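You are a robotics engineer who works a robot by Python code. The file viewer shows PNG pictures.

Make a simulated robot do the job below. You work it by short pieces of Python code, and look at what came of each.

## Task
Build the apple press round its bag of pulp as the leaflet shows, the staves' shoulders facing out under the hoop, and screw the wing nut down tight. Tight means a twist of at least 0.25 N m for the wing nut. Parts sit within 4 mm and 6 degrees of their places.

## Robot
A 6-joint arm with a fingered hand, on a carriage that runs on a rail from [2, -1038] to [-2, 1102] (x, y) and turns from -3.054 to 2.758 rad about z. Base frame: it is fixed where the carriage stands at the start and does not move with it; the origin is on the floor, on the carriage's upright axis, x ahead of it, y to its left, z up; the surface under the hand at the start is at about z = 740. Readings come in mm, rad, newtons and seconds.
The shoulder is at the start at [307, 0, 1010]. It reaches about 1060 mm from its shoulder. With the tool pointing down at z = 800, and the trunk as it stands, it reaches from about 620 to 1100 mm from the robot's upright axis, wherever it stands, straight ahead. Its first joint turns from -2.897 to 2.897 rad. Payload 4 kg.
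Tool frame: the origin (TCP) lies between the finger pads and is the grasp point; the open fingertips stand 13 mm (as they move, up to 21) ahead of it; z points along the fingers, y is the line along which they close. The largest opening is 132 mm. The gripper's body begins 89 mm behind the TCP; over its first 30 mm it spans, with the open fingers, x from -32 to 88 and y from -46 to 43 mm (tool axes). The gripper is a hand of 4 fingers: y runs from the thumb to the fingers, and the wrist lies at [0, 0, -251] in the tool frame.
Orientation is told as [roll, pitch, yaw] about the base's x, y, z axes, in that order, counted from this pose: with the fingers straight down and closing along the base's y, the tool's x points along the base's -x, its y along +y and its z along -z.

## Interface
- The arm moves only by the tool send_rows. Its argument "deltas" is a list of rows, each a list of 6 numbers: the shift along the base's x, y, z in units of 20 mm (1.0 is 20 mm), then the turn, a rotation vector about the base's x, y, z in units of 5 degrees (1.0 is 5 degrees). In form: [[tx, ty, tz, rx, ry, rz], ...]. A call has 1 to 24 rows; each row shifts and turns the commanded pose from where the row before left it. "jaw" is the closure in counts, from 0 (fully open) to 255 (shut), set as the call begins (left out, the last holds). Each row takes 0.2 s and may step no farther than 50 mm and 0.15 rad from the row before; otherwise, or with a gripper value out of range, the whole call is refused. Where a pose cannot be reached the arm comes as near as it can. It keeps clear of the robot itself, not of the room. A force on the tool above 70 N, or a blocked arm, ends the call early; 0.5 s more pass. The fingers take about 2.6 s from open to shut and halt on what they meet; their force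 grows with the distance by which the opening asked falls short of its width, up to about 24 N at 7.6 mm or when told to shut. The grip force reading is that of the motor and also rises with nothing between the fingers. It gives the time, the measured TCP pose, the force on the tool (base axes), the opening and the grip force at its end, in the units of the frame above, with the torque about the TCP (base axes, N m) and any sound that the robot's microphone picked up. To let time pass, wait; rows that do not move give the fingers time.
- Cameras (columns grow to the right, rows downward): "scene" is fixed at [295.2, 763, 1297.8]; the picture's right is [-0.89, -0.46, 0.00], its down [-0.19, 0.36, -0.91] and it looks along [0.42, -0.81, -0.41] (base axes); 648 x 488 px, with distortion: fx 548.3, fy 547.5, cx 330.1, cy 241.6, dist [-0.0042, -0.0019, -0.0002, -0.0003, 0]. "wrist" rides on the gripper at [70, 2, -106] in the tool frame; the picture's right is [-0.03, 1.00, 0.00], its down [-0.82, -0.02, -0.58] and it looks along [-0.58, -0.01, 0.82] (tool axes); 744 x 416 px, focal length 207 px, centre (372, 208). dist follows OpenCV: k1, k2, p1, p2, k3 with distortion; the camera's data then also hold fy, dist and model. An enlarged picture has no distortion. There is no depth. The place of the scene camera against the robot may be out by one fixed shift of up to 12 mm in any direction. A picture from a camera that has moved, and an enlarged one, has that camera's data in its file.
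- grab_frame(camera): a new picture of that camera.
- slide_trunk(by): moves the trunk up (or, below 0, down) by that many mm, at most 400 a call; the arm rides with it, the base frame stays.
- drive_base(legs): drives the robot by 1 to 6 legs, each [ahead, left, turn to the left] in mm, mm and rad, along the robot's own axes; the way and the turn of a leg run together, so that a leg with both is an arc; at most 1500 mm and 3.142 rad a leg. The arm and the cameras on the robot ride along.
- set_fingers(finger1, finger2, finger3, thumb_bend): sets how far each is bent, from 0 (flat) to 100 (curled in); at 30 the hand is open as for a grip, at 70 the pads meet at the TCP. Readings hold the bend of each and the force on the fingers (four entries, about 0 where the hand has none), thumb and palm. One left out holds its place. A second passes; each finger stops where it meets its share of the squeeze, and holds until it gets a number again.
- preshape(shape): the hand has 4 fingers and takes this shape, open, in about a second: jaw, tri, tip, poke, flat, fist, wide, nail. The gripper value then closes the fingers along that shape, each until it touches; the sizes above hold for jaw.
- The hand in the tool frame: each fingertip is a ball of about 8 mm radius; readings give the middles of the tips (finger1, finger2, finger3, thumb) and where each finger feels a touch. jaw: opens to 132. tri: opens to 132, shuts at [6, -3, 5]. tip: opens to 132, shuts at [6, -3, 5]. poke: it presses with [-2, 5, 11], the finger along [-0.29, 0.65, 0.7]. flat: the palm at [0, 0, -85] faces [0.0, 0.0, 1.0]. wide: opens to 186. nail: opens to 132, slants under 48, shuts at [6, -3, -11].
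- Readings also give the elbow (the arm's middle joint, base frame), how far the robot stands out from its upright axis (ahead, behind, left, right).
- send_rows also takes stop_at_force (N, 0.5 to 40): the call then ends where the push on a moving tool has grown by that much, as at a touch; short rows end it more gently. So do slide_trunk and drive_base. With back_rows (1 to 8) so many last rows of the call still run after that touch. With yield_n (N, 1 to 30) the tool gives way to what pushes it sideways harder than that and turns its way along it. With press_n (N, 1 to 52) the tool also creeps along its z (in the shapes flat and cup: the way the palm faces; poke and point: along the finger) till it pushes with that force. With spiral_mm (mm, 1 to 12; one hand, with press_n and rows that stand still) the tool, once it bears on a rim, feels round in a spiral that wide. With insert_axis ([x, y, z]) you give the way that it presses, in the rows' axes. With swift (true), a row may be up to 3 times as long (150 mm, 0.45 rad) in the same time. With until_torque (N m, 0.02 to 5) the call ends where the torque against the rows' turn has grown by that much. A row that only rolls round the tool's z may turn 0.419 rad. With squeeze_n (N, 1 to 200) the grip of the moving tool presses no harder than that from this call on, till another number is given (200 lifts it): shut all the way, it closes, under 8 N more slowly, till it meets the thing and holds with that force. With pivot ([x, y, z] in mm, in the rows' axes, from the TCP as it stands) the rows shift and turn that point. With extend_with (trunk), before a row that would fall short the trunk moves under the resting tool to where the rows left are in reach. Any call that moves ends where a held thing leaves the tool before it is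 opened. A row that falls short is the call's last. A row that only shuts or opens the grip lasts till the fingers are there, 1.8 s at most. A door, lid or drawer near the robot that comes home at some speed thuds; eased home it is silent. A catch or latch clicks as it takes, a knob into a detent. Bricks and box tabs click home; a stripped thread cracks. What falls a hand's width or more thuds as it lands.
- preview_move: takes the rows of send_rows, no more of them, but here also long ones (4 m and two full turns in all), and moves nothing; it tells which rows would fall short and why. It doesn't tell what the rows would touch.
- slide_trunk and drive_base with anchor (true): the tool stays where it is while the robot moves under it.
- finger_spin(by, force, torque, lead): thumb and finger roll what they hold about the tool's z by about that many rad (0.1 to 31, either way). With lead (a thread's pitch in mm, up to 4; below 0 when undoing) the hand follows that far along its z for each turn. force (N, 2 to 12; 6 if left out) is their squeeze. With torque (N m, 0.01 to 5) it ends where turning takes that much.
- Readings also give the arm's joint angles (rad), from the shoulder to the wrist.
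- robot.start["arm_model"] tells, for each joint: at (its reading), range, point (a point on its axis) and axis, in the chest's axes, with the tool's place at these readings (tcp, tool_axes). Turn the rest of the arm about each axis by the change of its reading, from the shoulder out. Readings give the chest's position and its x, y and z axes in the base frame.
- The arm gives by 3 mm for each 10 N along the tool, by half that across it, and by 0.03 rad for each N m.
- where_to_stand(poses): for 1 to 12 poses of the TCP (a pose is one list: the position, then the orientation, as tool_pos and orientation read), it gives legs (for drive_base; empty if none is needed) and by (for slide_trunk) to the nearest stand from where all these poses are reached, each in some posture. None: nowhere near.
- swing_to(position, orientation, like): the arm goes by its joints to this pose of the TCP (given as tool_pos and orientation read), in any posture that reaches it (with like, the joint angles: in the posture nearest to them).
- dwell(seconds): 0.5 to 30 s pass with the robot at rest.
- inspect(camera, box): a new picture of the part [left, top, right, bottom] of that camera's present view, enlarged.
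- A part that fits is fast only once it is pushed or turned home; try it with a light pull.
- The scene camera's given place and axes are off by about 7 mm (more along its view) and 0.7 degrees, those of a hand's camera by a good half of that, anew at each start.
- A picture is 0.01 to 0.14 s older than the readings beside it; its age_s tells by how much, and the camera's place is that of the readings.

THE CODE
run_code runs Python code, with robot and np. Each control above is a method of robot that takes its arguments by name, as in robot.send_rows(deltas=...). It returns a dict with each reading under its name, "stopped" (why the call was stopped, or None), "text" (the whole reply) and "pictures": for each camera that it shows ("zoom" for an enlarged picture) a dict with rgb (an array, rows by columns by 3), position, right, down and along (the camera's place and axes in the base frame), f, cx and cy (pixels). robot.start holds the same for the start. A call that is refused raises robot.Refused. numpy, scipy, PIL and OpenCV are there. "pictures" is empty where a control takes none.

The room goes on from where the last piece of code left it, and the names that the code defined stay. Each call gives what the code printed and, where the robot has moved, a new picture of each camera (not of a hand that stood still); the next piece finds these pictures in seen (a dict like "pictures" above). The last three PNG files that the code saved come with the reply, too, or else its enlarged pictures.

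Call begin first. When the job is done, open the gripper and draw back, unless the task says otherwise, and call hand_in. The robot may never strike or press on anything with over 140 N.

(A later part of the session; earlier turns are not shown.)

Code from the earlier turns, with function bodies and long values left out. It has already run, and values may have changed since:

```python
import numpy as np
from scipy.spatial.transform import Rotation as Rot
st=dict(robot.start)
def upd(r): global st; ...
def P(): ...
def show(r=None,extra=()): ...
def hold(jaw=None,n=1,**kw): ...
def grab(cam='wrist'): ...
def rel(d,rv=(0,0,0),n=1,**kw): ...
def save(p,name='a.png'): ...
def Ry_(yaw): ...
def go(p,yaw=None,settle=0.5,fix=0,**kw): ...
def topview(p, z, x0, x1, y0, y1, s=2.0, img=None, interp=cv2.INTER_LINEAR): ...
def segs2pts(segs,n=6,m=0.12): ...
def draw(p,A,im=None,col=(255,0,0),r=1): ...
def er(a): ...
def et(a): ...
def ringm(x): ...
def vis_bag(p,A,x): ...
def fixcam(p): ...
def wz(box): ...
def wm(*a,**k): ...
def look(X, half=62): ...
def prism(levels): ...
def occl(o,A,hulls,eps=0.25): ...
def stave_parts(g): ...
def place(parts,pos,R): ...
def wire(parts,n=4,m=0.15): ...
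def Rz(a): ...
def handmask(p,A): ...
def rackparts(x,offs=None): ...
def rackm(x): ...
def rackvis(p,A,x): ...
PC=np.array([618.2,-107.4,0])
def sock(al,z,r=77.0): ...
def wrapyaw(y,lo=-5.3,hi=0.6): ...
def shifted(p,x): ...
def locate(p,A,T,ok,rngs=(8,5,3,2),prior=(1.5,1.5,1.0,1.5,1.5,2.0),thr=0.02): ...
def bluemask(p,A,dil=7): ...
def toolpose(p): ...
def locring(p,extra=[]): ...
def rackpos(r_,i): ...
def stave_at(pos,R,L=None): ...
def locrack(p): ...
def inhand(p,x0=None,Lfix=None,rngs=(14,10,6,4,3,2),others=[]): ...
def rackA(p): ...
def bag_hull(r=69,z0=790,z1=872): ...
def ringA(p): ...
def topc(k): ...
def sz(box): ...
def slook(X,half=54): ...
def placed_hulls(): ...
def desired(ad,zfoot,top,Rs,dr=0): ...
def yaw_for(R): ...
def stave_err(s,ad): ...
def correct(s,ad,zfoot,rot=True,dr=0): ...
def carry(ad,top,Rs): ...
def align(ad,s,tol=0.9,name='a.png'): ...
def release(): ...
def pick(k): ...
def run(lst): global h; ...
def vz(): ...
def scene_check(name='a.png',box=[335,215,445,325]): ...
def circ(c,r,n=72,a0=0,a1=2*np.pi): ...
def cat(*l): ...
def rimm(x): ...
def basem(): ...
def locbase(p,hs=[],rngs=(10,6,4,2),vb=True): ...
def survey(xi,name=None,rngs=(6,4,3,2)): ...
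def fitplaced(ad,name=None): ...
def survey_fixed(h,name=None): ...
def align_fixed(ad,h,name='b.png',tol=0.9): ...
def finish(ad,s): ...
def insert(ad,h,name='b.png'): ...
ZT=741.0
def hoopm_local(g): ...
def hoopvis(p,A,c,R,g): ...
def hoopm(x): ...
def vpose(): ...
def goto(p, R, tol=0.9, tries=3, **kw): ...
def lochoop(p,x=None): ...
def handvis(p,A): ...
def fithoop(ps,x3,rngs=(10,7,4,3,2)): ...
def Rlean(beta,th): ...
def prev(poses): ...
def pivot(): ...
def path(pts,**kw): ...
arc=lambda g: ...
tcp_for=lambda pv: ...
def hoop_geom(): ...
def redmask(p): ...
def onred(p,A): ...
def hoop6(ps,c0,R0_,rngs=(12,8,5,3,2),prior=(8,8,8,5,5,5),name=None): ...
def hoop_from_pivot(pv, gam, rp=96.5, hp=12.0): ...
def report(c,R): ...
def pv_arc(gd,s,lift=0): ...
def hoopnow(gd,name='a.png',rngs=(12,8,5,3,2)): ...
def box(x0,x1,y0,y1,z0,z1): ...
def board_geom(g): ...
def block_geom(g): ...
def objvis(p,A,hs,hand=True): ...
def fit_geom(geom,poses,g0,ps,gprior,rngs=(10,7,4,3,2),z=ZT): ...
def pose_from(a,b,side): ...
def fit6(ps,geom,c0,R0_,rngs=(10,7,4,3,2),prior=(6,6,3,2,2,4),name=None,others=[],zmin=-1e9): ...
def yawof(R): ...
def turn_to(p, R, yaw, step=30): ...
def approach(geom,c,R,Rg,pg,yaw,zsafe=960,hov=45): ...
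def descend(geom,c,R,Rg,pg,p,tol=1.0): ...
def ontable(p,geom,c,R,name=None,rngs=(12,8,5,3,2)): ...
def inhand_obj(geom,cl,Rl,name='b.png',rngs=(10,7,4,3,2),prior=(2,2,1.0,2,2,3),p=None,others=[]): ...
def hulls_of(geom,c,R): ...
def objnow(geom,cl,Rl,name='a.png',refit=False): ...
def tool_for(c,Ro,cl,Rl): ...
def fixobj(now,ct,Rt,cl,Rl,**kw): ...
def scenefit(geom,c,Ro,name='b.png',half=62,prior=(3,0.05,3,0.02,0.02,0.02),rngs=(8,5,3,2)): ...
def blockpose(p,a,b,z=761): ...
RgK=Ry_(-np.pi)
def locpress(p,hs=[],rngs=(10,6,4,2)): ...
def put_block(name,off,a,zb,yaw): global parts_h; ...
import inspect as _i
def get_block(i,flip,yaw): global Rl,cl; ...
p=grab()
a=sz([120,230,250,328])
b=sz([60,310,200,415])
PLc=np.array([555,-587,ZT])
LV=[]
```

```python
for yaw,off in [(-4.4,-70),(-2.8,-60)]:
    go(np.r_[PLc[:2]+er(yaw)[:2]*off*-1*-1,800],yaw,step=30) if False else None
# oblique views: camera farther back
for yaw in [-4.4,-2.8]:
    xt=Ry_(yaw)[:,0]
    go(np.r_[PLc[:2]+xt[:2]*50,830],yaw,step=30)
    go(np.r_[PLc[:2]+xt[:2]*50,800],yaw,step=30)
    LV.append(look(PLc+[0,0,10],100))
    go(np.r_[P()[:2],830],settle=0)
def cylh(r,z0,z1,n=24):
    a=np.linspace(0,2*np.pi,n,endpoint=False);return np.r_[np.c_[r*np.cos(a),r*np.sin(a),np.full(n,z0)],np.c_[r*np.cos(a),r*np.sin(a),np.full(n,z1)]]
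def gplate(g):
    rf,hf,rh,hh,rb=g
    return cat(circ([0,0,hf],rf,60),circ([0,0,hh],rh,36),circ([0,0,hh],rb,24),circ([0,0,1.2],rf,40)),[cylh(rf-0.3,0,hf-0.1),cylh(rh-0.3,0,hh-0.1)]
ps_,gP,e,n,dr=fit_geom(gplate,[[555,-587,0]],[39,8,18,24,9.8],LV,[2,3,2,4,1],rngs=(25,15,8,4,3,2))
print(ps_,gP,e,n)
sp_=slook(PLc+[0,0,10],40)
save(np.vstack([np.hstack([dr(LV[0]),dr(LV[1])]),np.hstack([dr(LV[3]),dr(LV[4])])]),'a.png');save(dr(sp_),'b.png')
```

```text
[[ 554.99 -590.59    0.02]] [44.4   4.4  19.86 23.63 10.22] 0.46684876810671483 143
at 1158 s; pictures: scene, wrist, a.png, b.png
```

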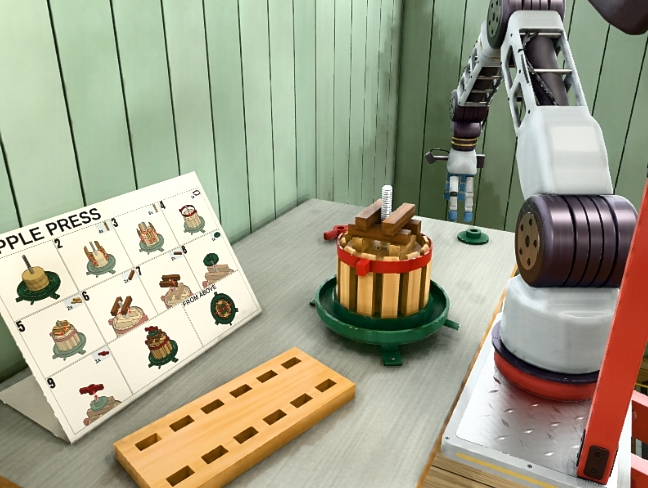

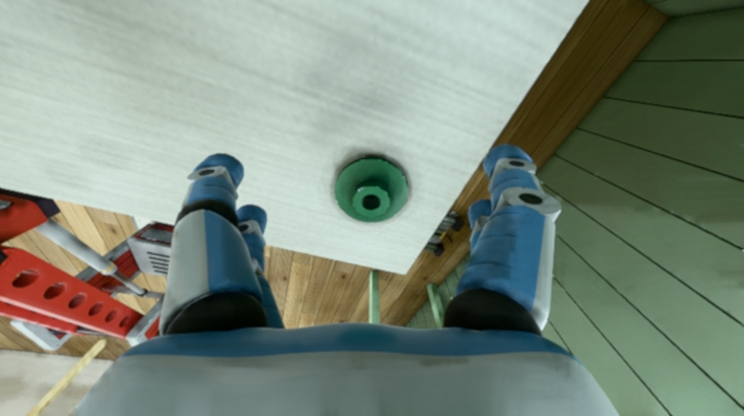

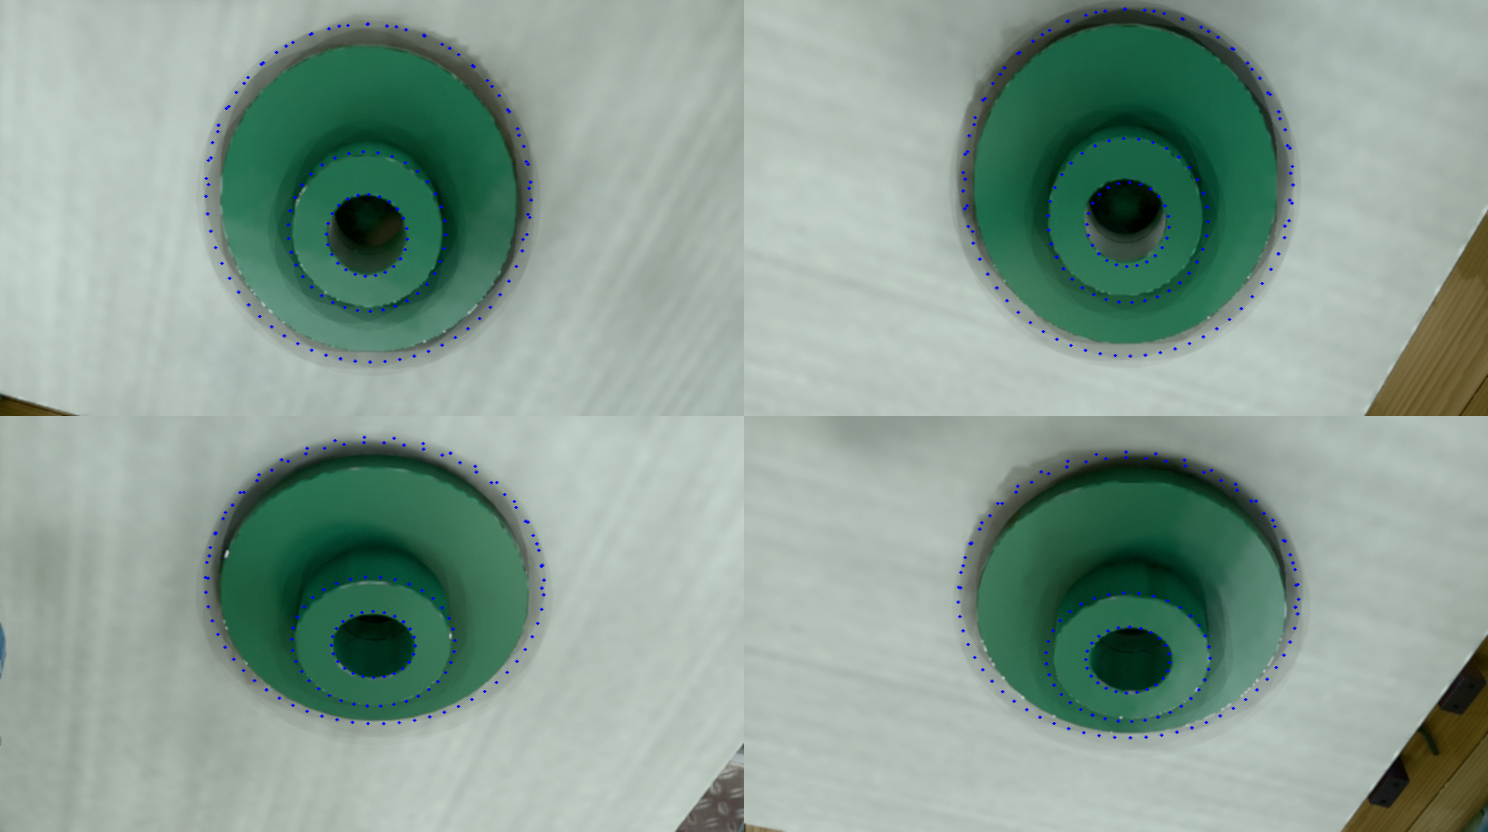

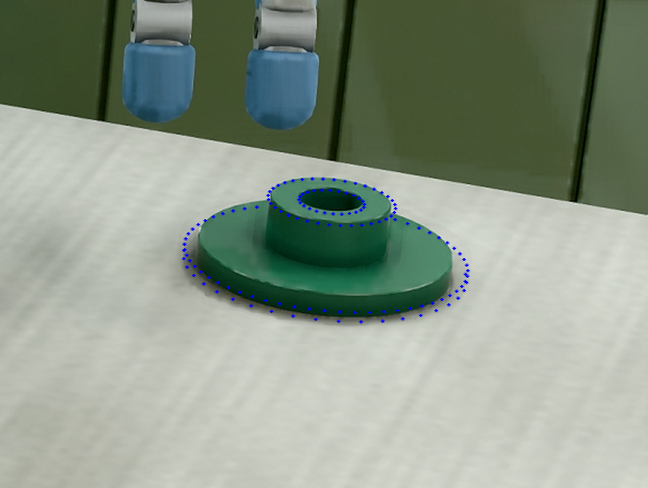

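```python
def gplate(g):
    rf,hf,rh,hh,rb=g
    return cat(circ([0,0,hf],rf,60),circ([0,0,hh],rh,36),circ([0,0,hh],rb,24)),[cylh(rf-0.3,0,hf-0.1),cylh(rh-0.3,0,hh-0.1)]
ps_,gP,e,n,dr=fit_geom(gplate,[[555,-590.5,0]],[40,8,19,24,10],LV,[2,3,2,4,1],rngs=(5,4,3,2))
print(ps_,gP,e,n)
save(np.vstack([np.hstack([dr(LV[0]),dr(LV[1])]),np.hstack([dr(LV[3]),dr(LV[4])])]),'a.png');save(dr(sp_),'b.png')
```

```text
[[ 554.96 -590.52   -0.  ]] [40.01  7.46 18.9  23.64  9.88] 0.46815048807051496 296
at 1158 s; pictures: a.png, b.png
```

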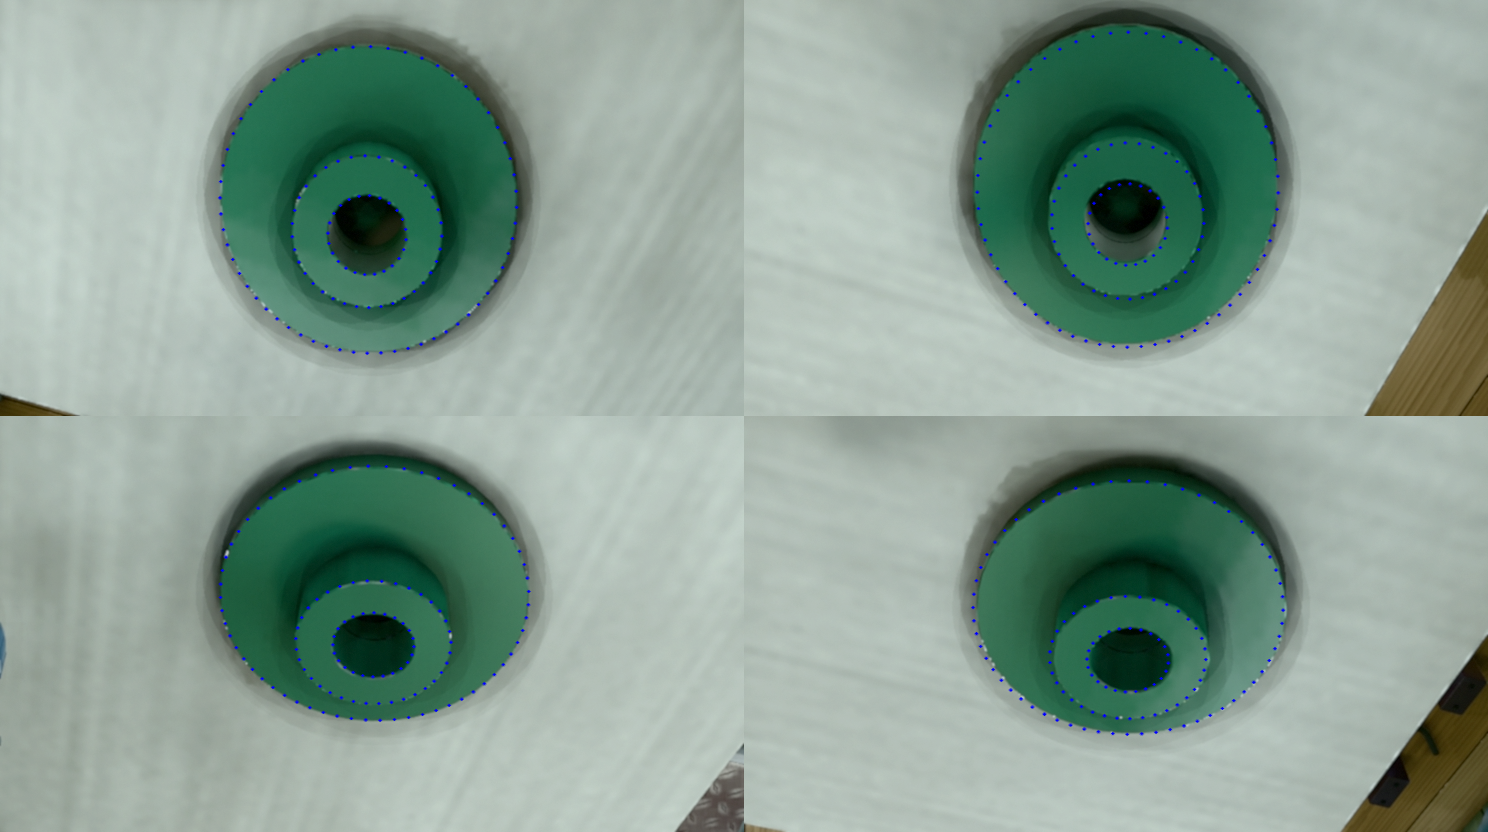

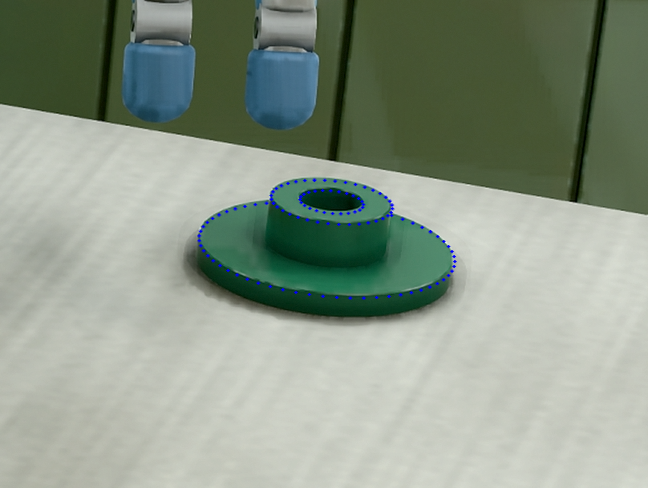

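```python
GPL=gplate([40,7.8,19,23.8,10]);PLc=np.array([555,-590.5,ZT])
yawP=-1.215
go(np.r_[P()[:2],860],settle=0)
RP=Rz(yawP+np.pi)
go(PLc+RP@[18,0,100],yawP)
for b in [46,50,54,58,62]:
    upd(robot.set_fingers(finger2=b,finger3=b));print(b,st['fingertips'])
upd(robot.set_fingers(finger2=48,finger3=48));print(st['fingertips'])
upd(robot.dwell(seconds=1));F0=np.array(st['force']) if 'force' in st else None
show();print(st.keys())
```

```text
46 [[18.4, 78.6, 3.0], [-18.1, 59.5, 6.7], [-17.6, -58.8, 7.2], [18.0, -80.2, 3.2]]
50 [[18.4, 78.6, 3.0], [-18.3, 41.5, 4.7], [-18.8, -40.5, 5.6], [17.6, -81.1, 1.9]]
54 [[18.4, 78.6, 3.0], [-18.0, 35.1, 4.7], [-18.1, -34.5, 4.7], [17.9, -82.1, 2.5]]
58 [[18.4, 78.6, 3.0], [-18.5, 30.0, 6.0], [-18.2, -30.3, 6.0], [18.8, -82.3, 1.1]]
62 [[18.4, 78.6, 3.0], [-17.6, 21.1, 4.4], [-17.2, -21.3, 5.3], [18.5, -84.4, 2.6]]
[[18.4, 78.6, 3.0], [-18.1, 43.9, 4.4], [-18.7, -44.5, 4.7], [18.4, -81.8, 1.6]]
t 1170.1 pos [550.0, -573.0, 843.3] ori [-0.005, 0.003, -1.217] F [0.1, 0.0, 0.1] T [-0.03, 0.01, 0.0] w 143.8 gf 0.1 stop None
dict_keys(['stopped', 'text', 'time', 'tool_pos', 'orientation', 'ft_force', 'mean force', 'wrist_torque', 'grip_width', 'grip_force', 'shape', 'bend', 'finger forces', 'fingertips', 'joint angles', 'elbow', 'trunk travel left (down, up)', 'robot x, y, heading', 'stands out', 'chest position', 'chest axes', 'pictures'])
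at 1170 s; pictures: scene, wrist
```

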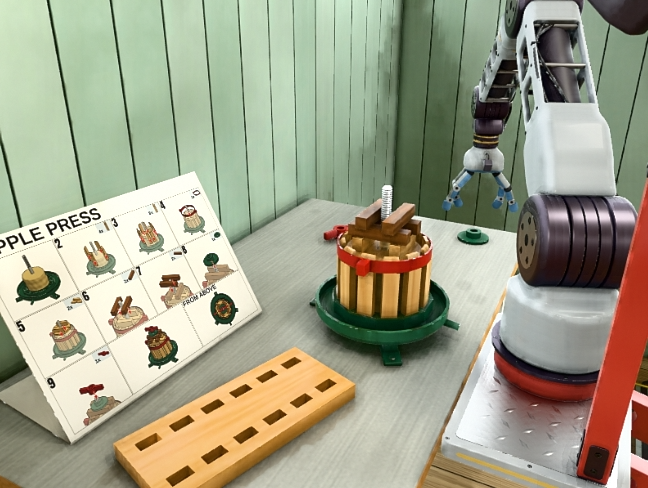

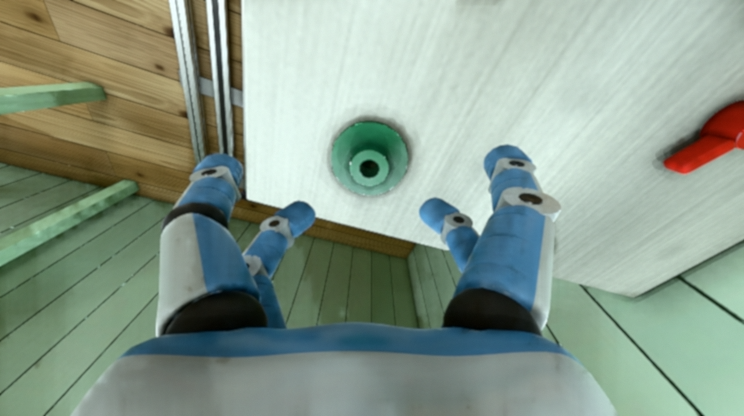

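```python
pgP=np.array([18,0,24.0])
c,R=PLc.copy(),RP.copy()
goto(c+R@pgP+[0,0,35],R@RgK,tol=2,tries=1)
p=wm(126,0,2,2);c2,R2,e,n=ontable(p,GPL,c,R,'a.png',(8,5,3,2));print(c2-c,e,n)
c=c2
out=descend(GPL,c,R,RgK,pgP,p);print(out[0]);show(extra=['fingertips'])
save(slook(PLc+[0,0,20],45),'b.png')
```

```text
[ 0.25 -0.02  0.  ] 0.36 78
  err [-1.02 -0.34 33.55] [-0.07 -0.24  0.23]
  fit 0.26 70
  err [ 0.18  0.26 -0.08] [-0.08 -0.23 -1.94]
[ 555.06 -589.55  741.  ]
t 1174.3 pos [549.8, -573.7, 765.4] ori [-0.005, 0.003, -1.217] F [1.1, -0.2, -0.1] T [-0.03, -0.01, -0.01] w 143.8 gf 0.1 stop None ('fingertips', [[18.4, 78.6, 3.0], [-18.1, 43.9, 4.4], [-18.7, -44.5, 4.7], [18.4, -81.5, 1.4]])
at 1174 s; pictures: scene, wrist, a.png, b.png
```

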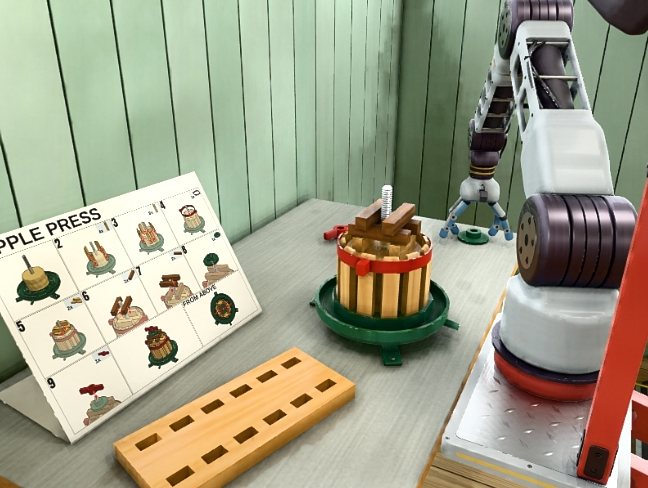

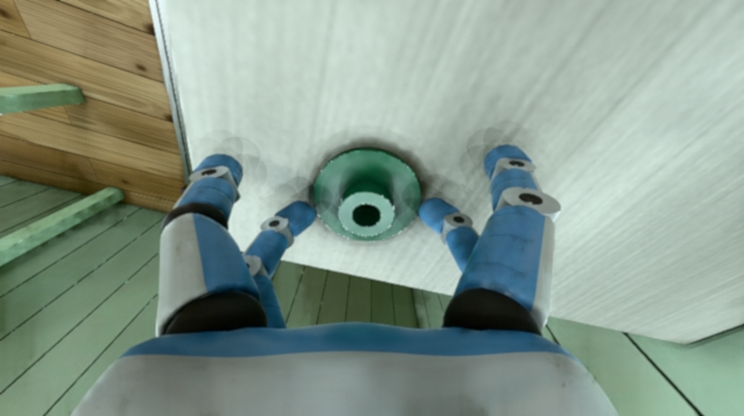

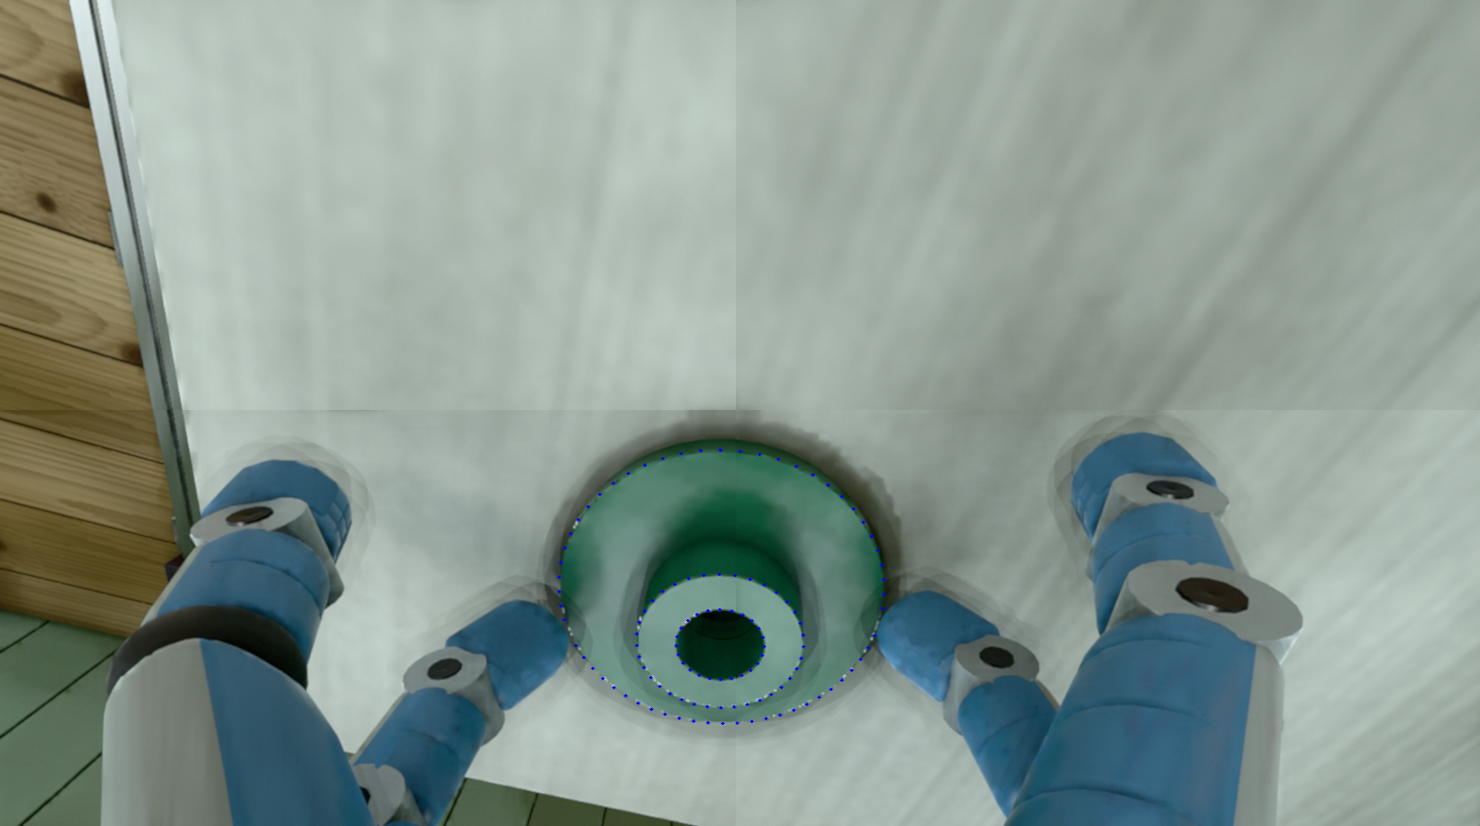

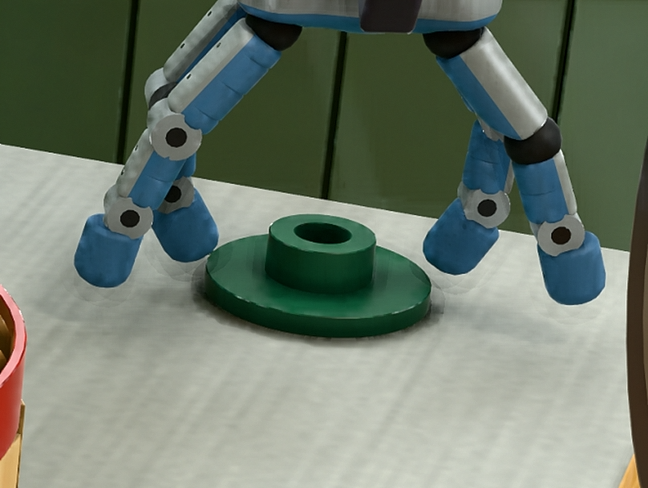

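```python
c,R=out;tp,Rt=vpose();cl0,Rl0=Rt.T@(c-tp),Rt.T@RP
upd(robot.set_fingers(finger2=55,finger3=55));show(extra=['fingertips','finger forces'])
upd(robot.set_fingers(finger2=78,finger3=78));hold(n=3);show(extra=['fingertips','finger forces','mean force'])
if min(st['finger forces'][1:3])>3:
    rel([0,0,6],n=6);hold(n=4);show(extra=['fingertips','finger forces','mean force'])
    cl,Rl,e,n,p=inhand_obj(GPL,cl0,Rl0,name='a.png',rngs=(8,5,3,2),prior=(2,2,1.5,3,3,0.01));print(cl0,cl-cl0,np.degrees(Rot.from_matrix(Rl@Rl0.T).as_rotvec()),e,n)
save(slook(PLc+[0,0,20],45),'b.png')
```

```text
t 1175.4 pos [549.8, -573.7, 765.4] ori [-0.005, 0.003, -1.217] F [-0.1, 0.4, 0.3] T [0.01, -0.03, 0.0] w 145.1 gf 0.2 stop None ('fingertips', [[18.4, 78.6, 3.0], [-18.3, 32.9, 4.9], [-18.1, -33.4, 5.0], [19.4, -82.3, 1.7]]) ('finger forces', [0.1, 0.0, 0.0, 0.0, 0.0, 0.0])
t 1176.9 pos [549.8, -573.7, 765.0] ori [-0.005, 0.003, -1.217] F [-0.2, 0.3, 0.5] T [0.06, 0.01, 0.0] w 146.7 gf 6.8 stop None ('fingertips', [[18.4, 78.6, 3.0], [-17.9, 23.4, 5.1], [-17.7, -23.6, 4.1], [17.4, -82.6, 2.3]]) ('finger forces', [0.1, 6.9, 7.0, 0.1, 0.0, 0.1]) ('mean force', [-0.09, -0.33, -0.01])
t 1179.1 pos [549.1, -573.9, 769.2] ori [-0.005, 0.005, -1.217] F [-0.1, -0.1, -3.4] T [0.08, 0.0, 0.02] w 146.7 gf 6.7 stop None ('fingertips', [[18.4, 78.6, 3.0], [-17.9, 23.4, 5.1], [-17.7, -23.6, 4.1], [17.4, -82.6, 2.3]]) ('finger forces', [0.1, 6.7, 6.7, 0.0, 0.0, 0.1]) ('mean force', [-0.1, -0.03, -3.53])
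[-17.51  -0.32  23.88] [-0.85  0.22  0.24] [-0.07 -0.13  0.  ] 0.35 75
at 1179 s; pictures: scene, wrist, a.png, b.png
```

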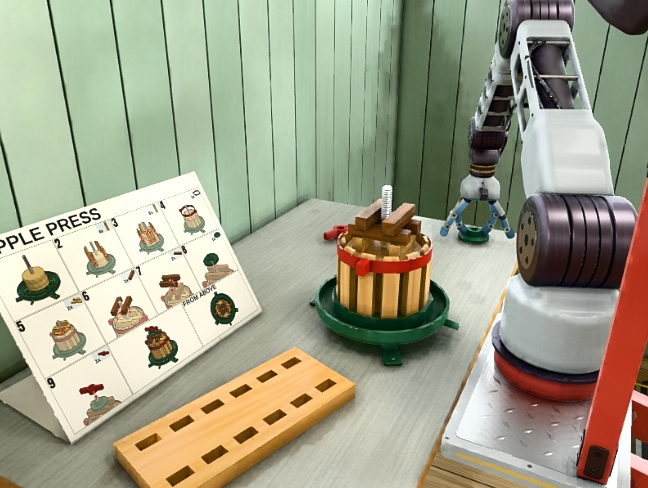

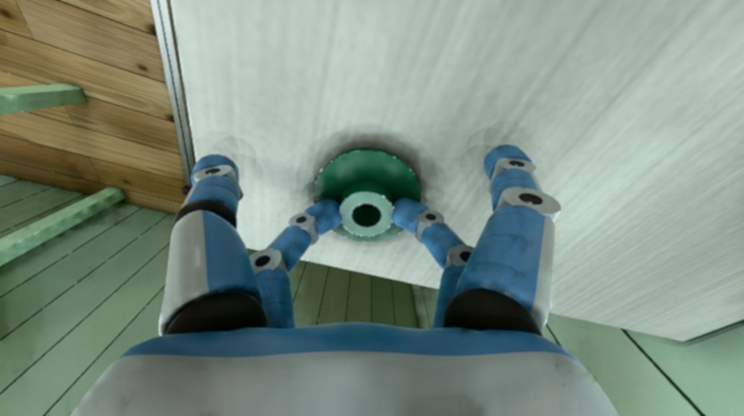

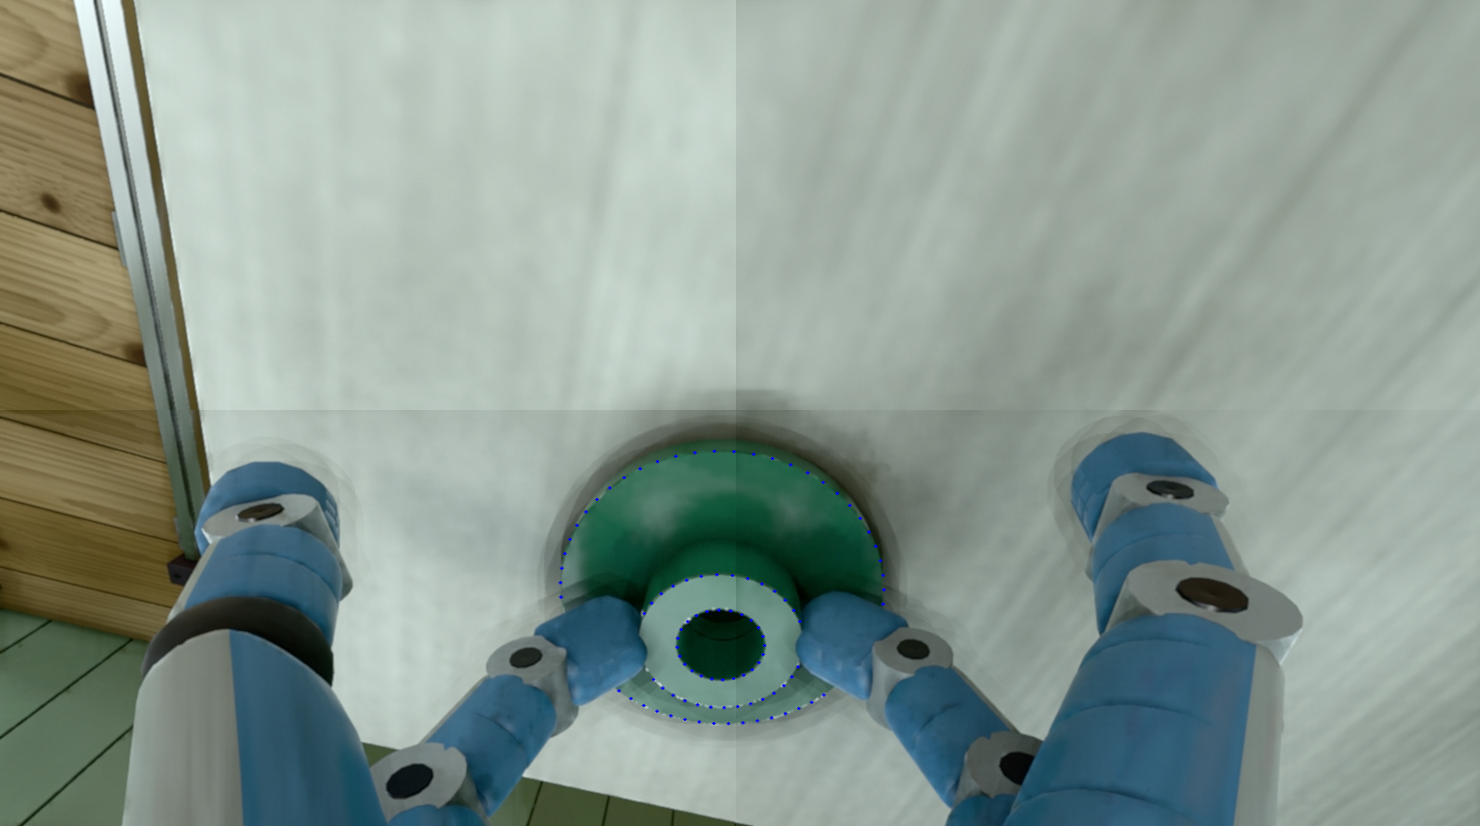

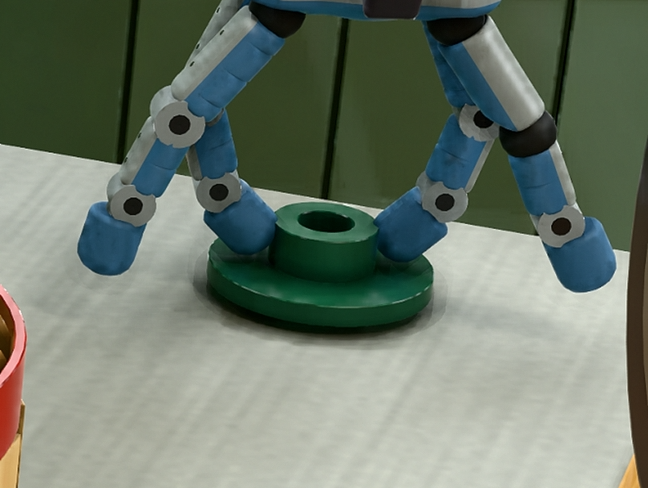

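```python
upd(robot.dwell(seconds=6));cl2,Rl2,e,n,p=inhand_obj(GPL,cl,Rl,name=None,rngs=(5,3,2),prior=(2,2,1.5,3,3,0.01));print('creep',cl2-cl,e,n)
r=rel([0,0,-7],n=7,stop_at_force=3.3);show(extra=['mean force']);hold(n=4);show(extra=['mean force'])
upd(robot.set_fingers(finger2=56,finger3=56));hold(n=3);show(extra=['fingertips','finger forces','mean force']);print(vpose()[0])
```

```text
creep [-0.24  0.01  0.28] 0.32 80
t 1186.7 pos [549.1, -574.7, 764.9] ori [-0.005, 0.005, -1.217] F [0.1, 0.3, -2.4] T [0.01, -0.04, 0.01] w 146.7 gf 7.2 stop None ('mean force', None)
t 1187.6 pos [547.7, -575.4, 765.4] ori [-0.005, 0.003, -1.217] F [1.5, 0.6, -0.5] T [0.04, 0.02, 0.05] w 146.7 gf 7.3 stop None ('mean force', [0.33, 0.69, -0.84])
t 1189.3 pos [547.4, -575.5, 765.6] ori [-0.005, 0.003, -1.217] F [0.2, -0.5, 0.0] T [0.02, 0.01, -0.01] w 146.3 gf 0.1 stop None ('fingertips', [[18.4, 78.6, 3.0], [-18.4, 31.3, 5.1], [-17.8, -32.1, 5.2], [17.4, -82.6, 2.3]]) ('finger forces', [0.0, 0.1, 0.0, 0.0, 0.0, 0.0]) ('mean force', [0.21, -0.08, -0.01])
[ 547.99 -575.6   765.15]
at 1189 s; pictures: scene, wrist, 1883_zoom.png, 1884_zoom.png, 1885_zoom.png
```

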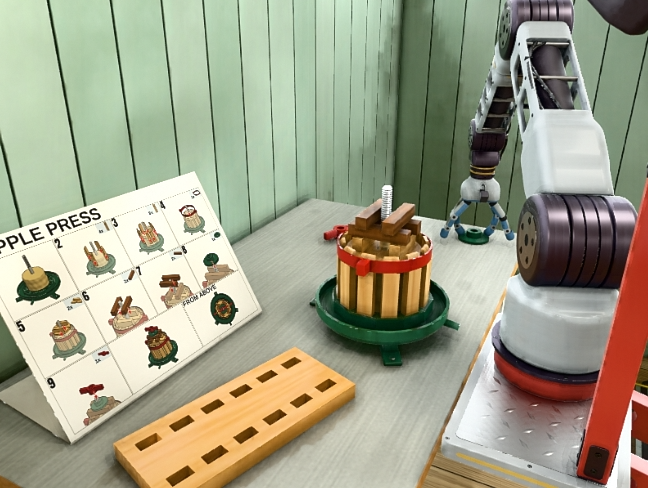

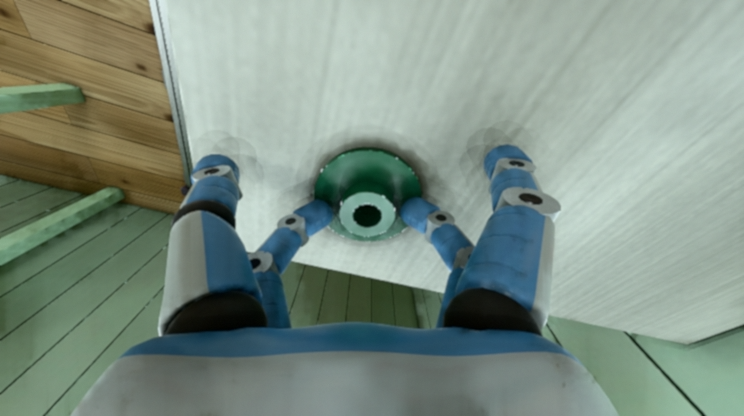

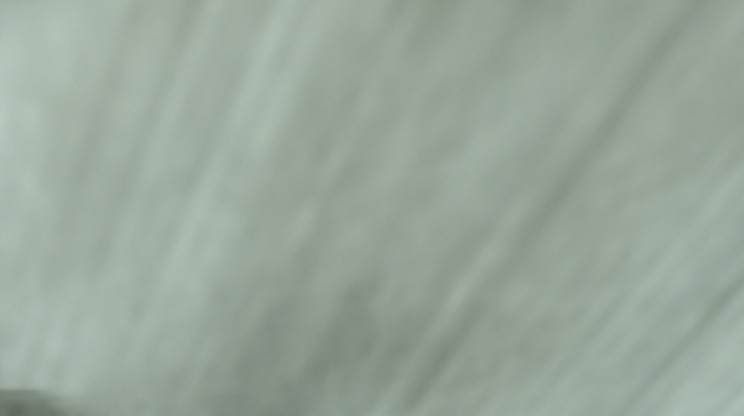

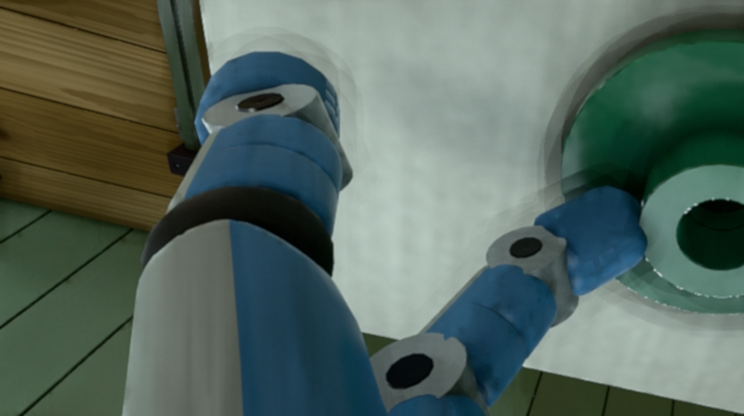

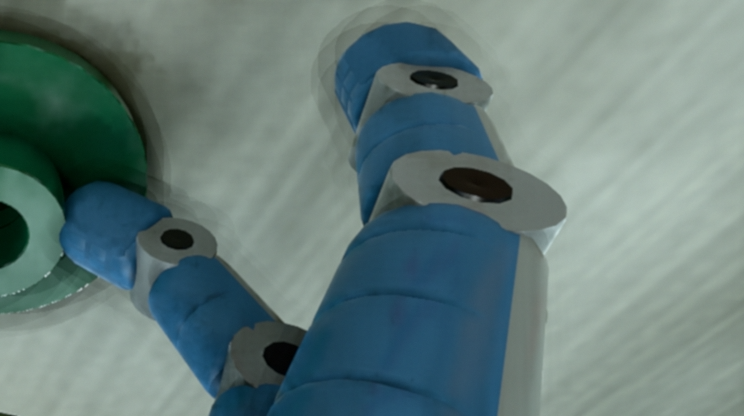

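```python
p=wm(126,0,2,2);c,R,e,n=ontable(p,GPL,c+[-1.5,-1.5,0],RP,None,(8,5,3,2));print(c,e,n)
pgP=np.array([18,0,23.0])
tp,_=toolpose(p);print(c+RP@pgP-tp)
goto(c+RP@pgP,RP@RgK,tol=0.8,tries=2,stop_at_force=4)
p=wm(126,0,2,2);c,R,e,n=ontable(p,GPL,c,RP,None,(8,5,3,2));tp,Rt=toolpose(p);cl0,Rl0=Rt.T@(c-tp),Rt.T@RP;print(cl0,e,n)
hold(170,n=6);show(extra=['fingertips','finger forces','mean force'])
hold(255,n=8);show(extra=['fingertips','finger forces','mean force'])
save(slook(PLc+[0,0,20],45),'b.png')
```

```text
[ 554.79 -592.79  741.  ] 0.27 75
[ 0.24 -0.26 -0.92]
[-18.51   0.2   23.26] 0.32 77
t 1194.3 pos [549.5, -574.6, 763.5] ori [-0.003, -0.007, -1.217] F [0.7, -0.2, 0.0] T [-0.01, -0.01, 0.01] w 44.6 gf 0.1 stop None ('fingertips', [[17.8, 30.1, 5.2], [-18.1, 29.8, 5.2], [-18.0, -31.0, 5.9], [17.7, -29.6, 5.6]]) ('finger forces', [0.1, 0.0, 0.0, 0.0, 0.0, 0.0]) ('mean force', [0.05, -0.04, -0.1])
t 1200.9 pos [548.1, -574.7, 763.7] ori [-0.002, -0.004, -1.219] F [-0.4, 0.3, -1.0] T [0.0, -0.03, 0.01] w 8.2 gf 24.2 stop None ('fingertips', [[17.9, 6.6, 4.5], [-18.1, 23.2, 5.1], [-18.3, -22.6, 5.0], [17.4, -3.2, 3.9]]) ('finger forces', [0.0, 20.7, 20.2, 0.0, 0.0, 0.0]) ('mean force', [0.05, 0.14, -1.26])
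at 1201 s; pictures: scene, wrist, b.png
```

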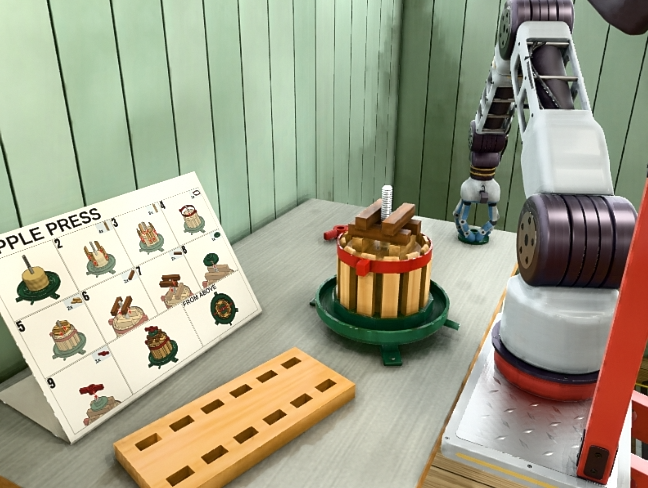

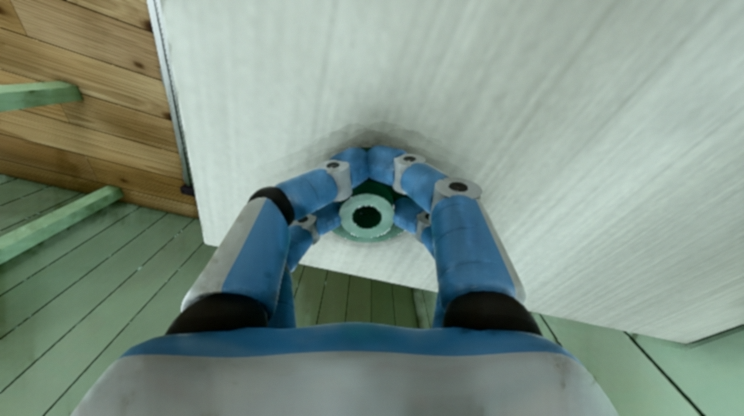

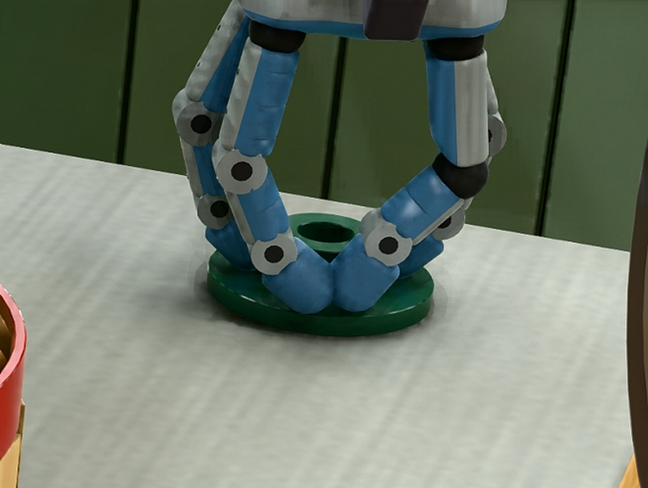

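```python
upd(robot.set_fingers(finger1=30,thumb_bend=30));hold(n=4);show(extra=['fingertips','finger forces','mean force'])
rel([0,0,8],n=6);hold(n=4);show(extra=['fingertips','finger forces','mean force'])
cl,Rl,e,n,p=inhand_obj(GPL,cl0,Rl0,name='a.png',rngs=(8,5,3,2),prior=(2,2,1.5,3,3,0.01));print(cl0,cl-cl0,np.degrees(Rot.from_matrix(Rl@Rl0.T).as_rotvec()),e,n)
save(slook(PLc+[0,0,20],45),'b.png')
```

```text
t 1205.2 pos [548.0, -574.8, 763.8] ori [-0.002, -0.007, -1.219] F [-0.4, 0.3, 0.2] T [0.05, -0.01, 0.0] w 127.2 gf 20.5 stop None ('fingertips', [[17.7, 64.8, 6.9], [-18.1, 23.2, 5.1], [-18.3, -22.6, 5.0], [18.9, -77.2, 5.1]]) ('finger forces', [0.1, 20.8, 21.2, 0.1, 0.0, 0.0]) ('mean force', [-0.59, 0.05, -0.21])
t 1207.6 pos [549.4, -576.2, 770.7] ori [-0.001, -0.006, -1.219] F [0.1, -0.4, -3.9] T [0.06, -0.02, 0.04] w 127.2 gf 20.7 stop None ('fingertips', [[17.7, 64.8, 6.9], [-18.1, 23.2, 5.1], [-18.3, -22.6, 5.0], [18.9, -77.2, 5.1]]) ('finger forces', [0.0, 21.0, 20.9, 0.0, 0.0, 0.1]) ('mean force', [-0.08, -0.09, -3.65])
[-18.51   0.2   23.26] [ 0.46 -0.03 -0.96] [ 0.18  0.01 -0.  ] 0.35 78
at 1208 s; pictures: scene, wrist, a.png, b.png
```

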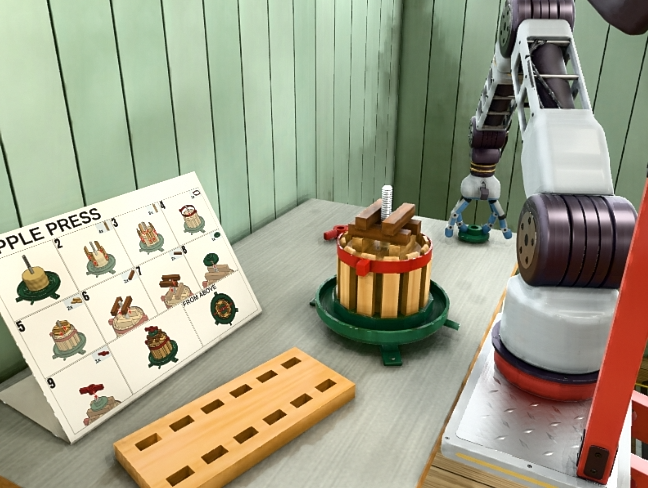

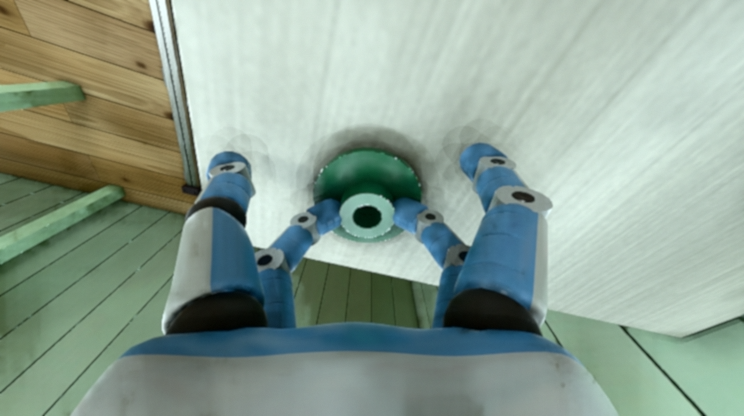

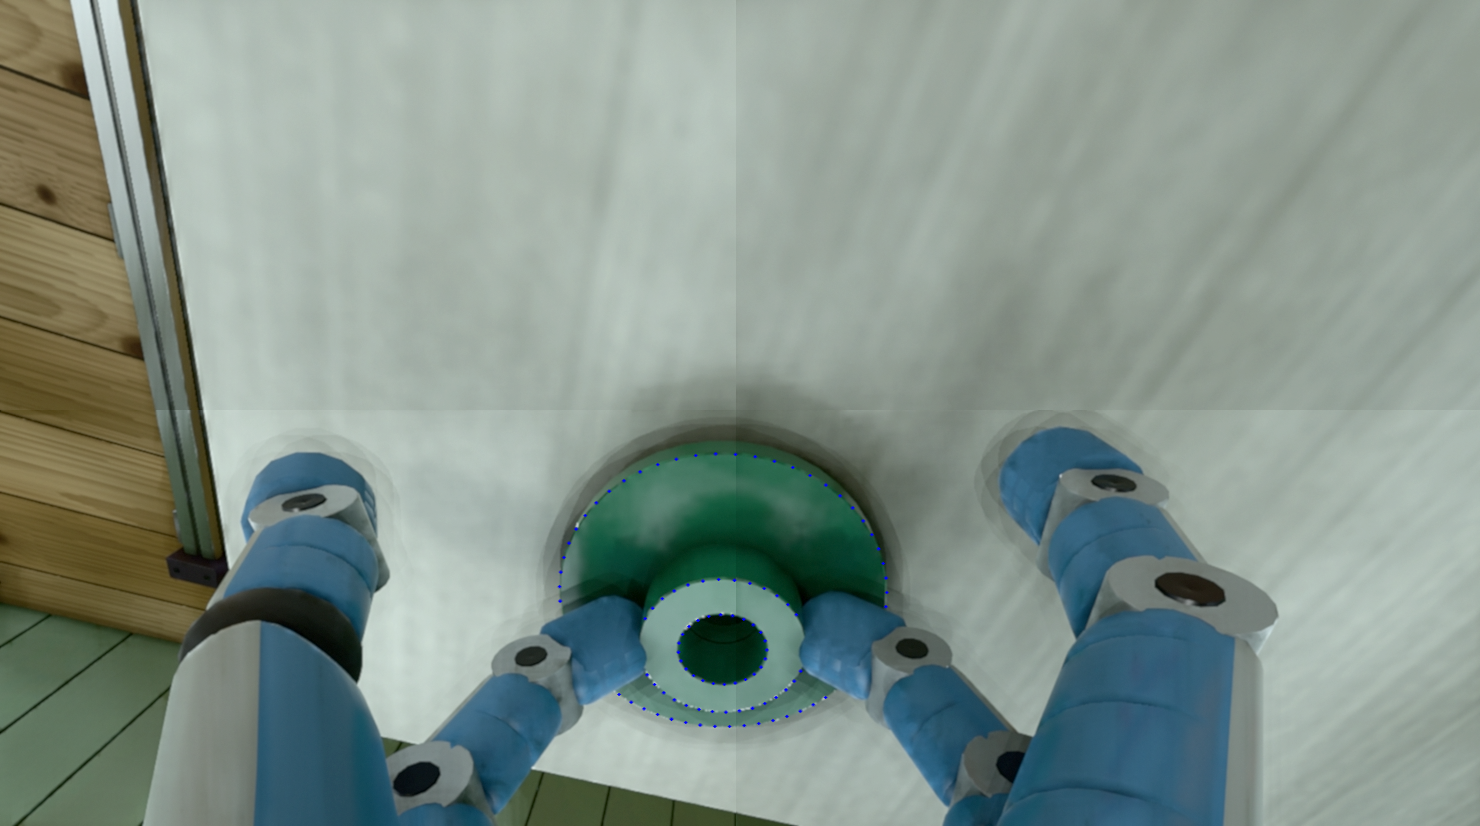

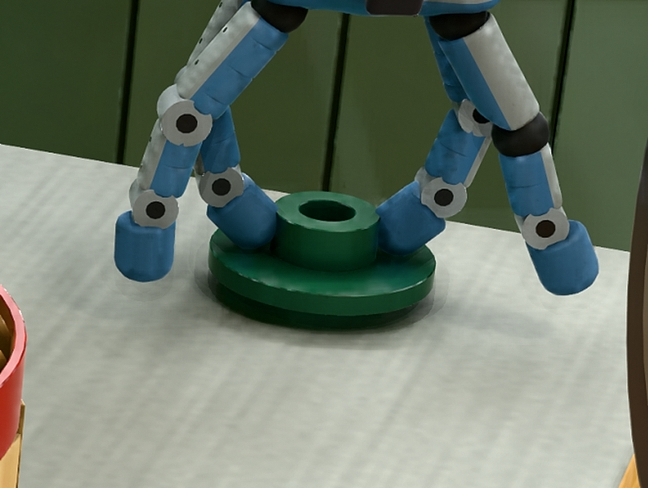

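```python
rel([0,0,40],n=5)
go(np.r_[P()[:2],1080],settle=0,step=20)
ct=np.r_[PC[:2],1011+10];tpd,Rd=tool_for(ct,RP,cl,Rl)
xt=RP[:,0]
go(np.r_[(tpd-xt*55)[:2],1080],yawP,step=20)
goto(tpd-xt*55,Rd,tol=1.5,tries=2,stop_at_force=4)
now=objnow(GPL,cl,Rl,refit=True);show(extra=['finger forces'])
pw=look(np.r_[PC[:2],1011],62)
A,T=cat(circ(np.r_[PC[:2],1011],6,24),circ(np.r_[PC[:2],1007],9,24))
ps=slook(np.r_[PC[:2],1020],45)
save(draw(pw,A,col=(0,0,255)),'b.png');save(draw(ps,A,col=(0,0,255)),'c.png')
```

```text
in hand moved [ 5.83  0.91 -6.6 ] [-0.07  1.27  0.02] 0.53 26
  obj [  18.66  -54.36 1020.03] rpy [ -0.25  -0.52 110.45] loc [ 0.04 -1.76  0.98  5.06 -1.22 -0.  ] 0.22 98
t 1221.7 pos [629.9, -142.7, 1042.1] ori [0.003, -0.001, -1.218] F [0.2, 0.0, -3.5] T [0.05, 0.03, -0.02] w 127.2 gf 20.5 stop None ('finger forces', [0.0, 20.5, 20.5, 0.1, 0.0, 0.0])
at 1222 s; pictures: scene, wrist, a.png, b.png, c.png
```

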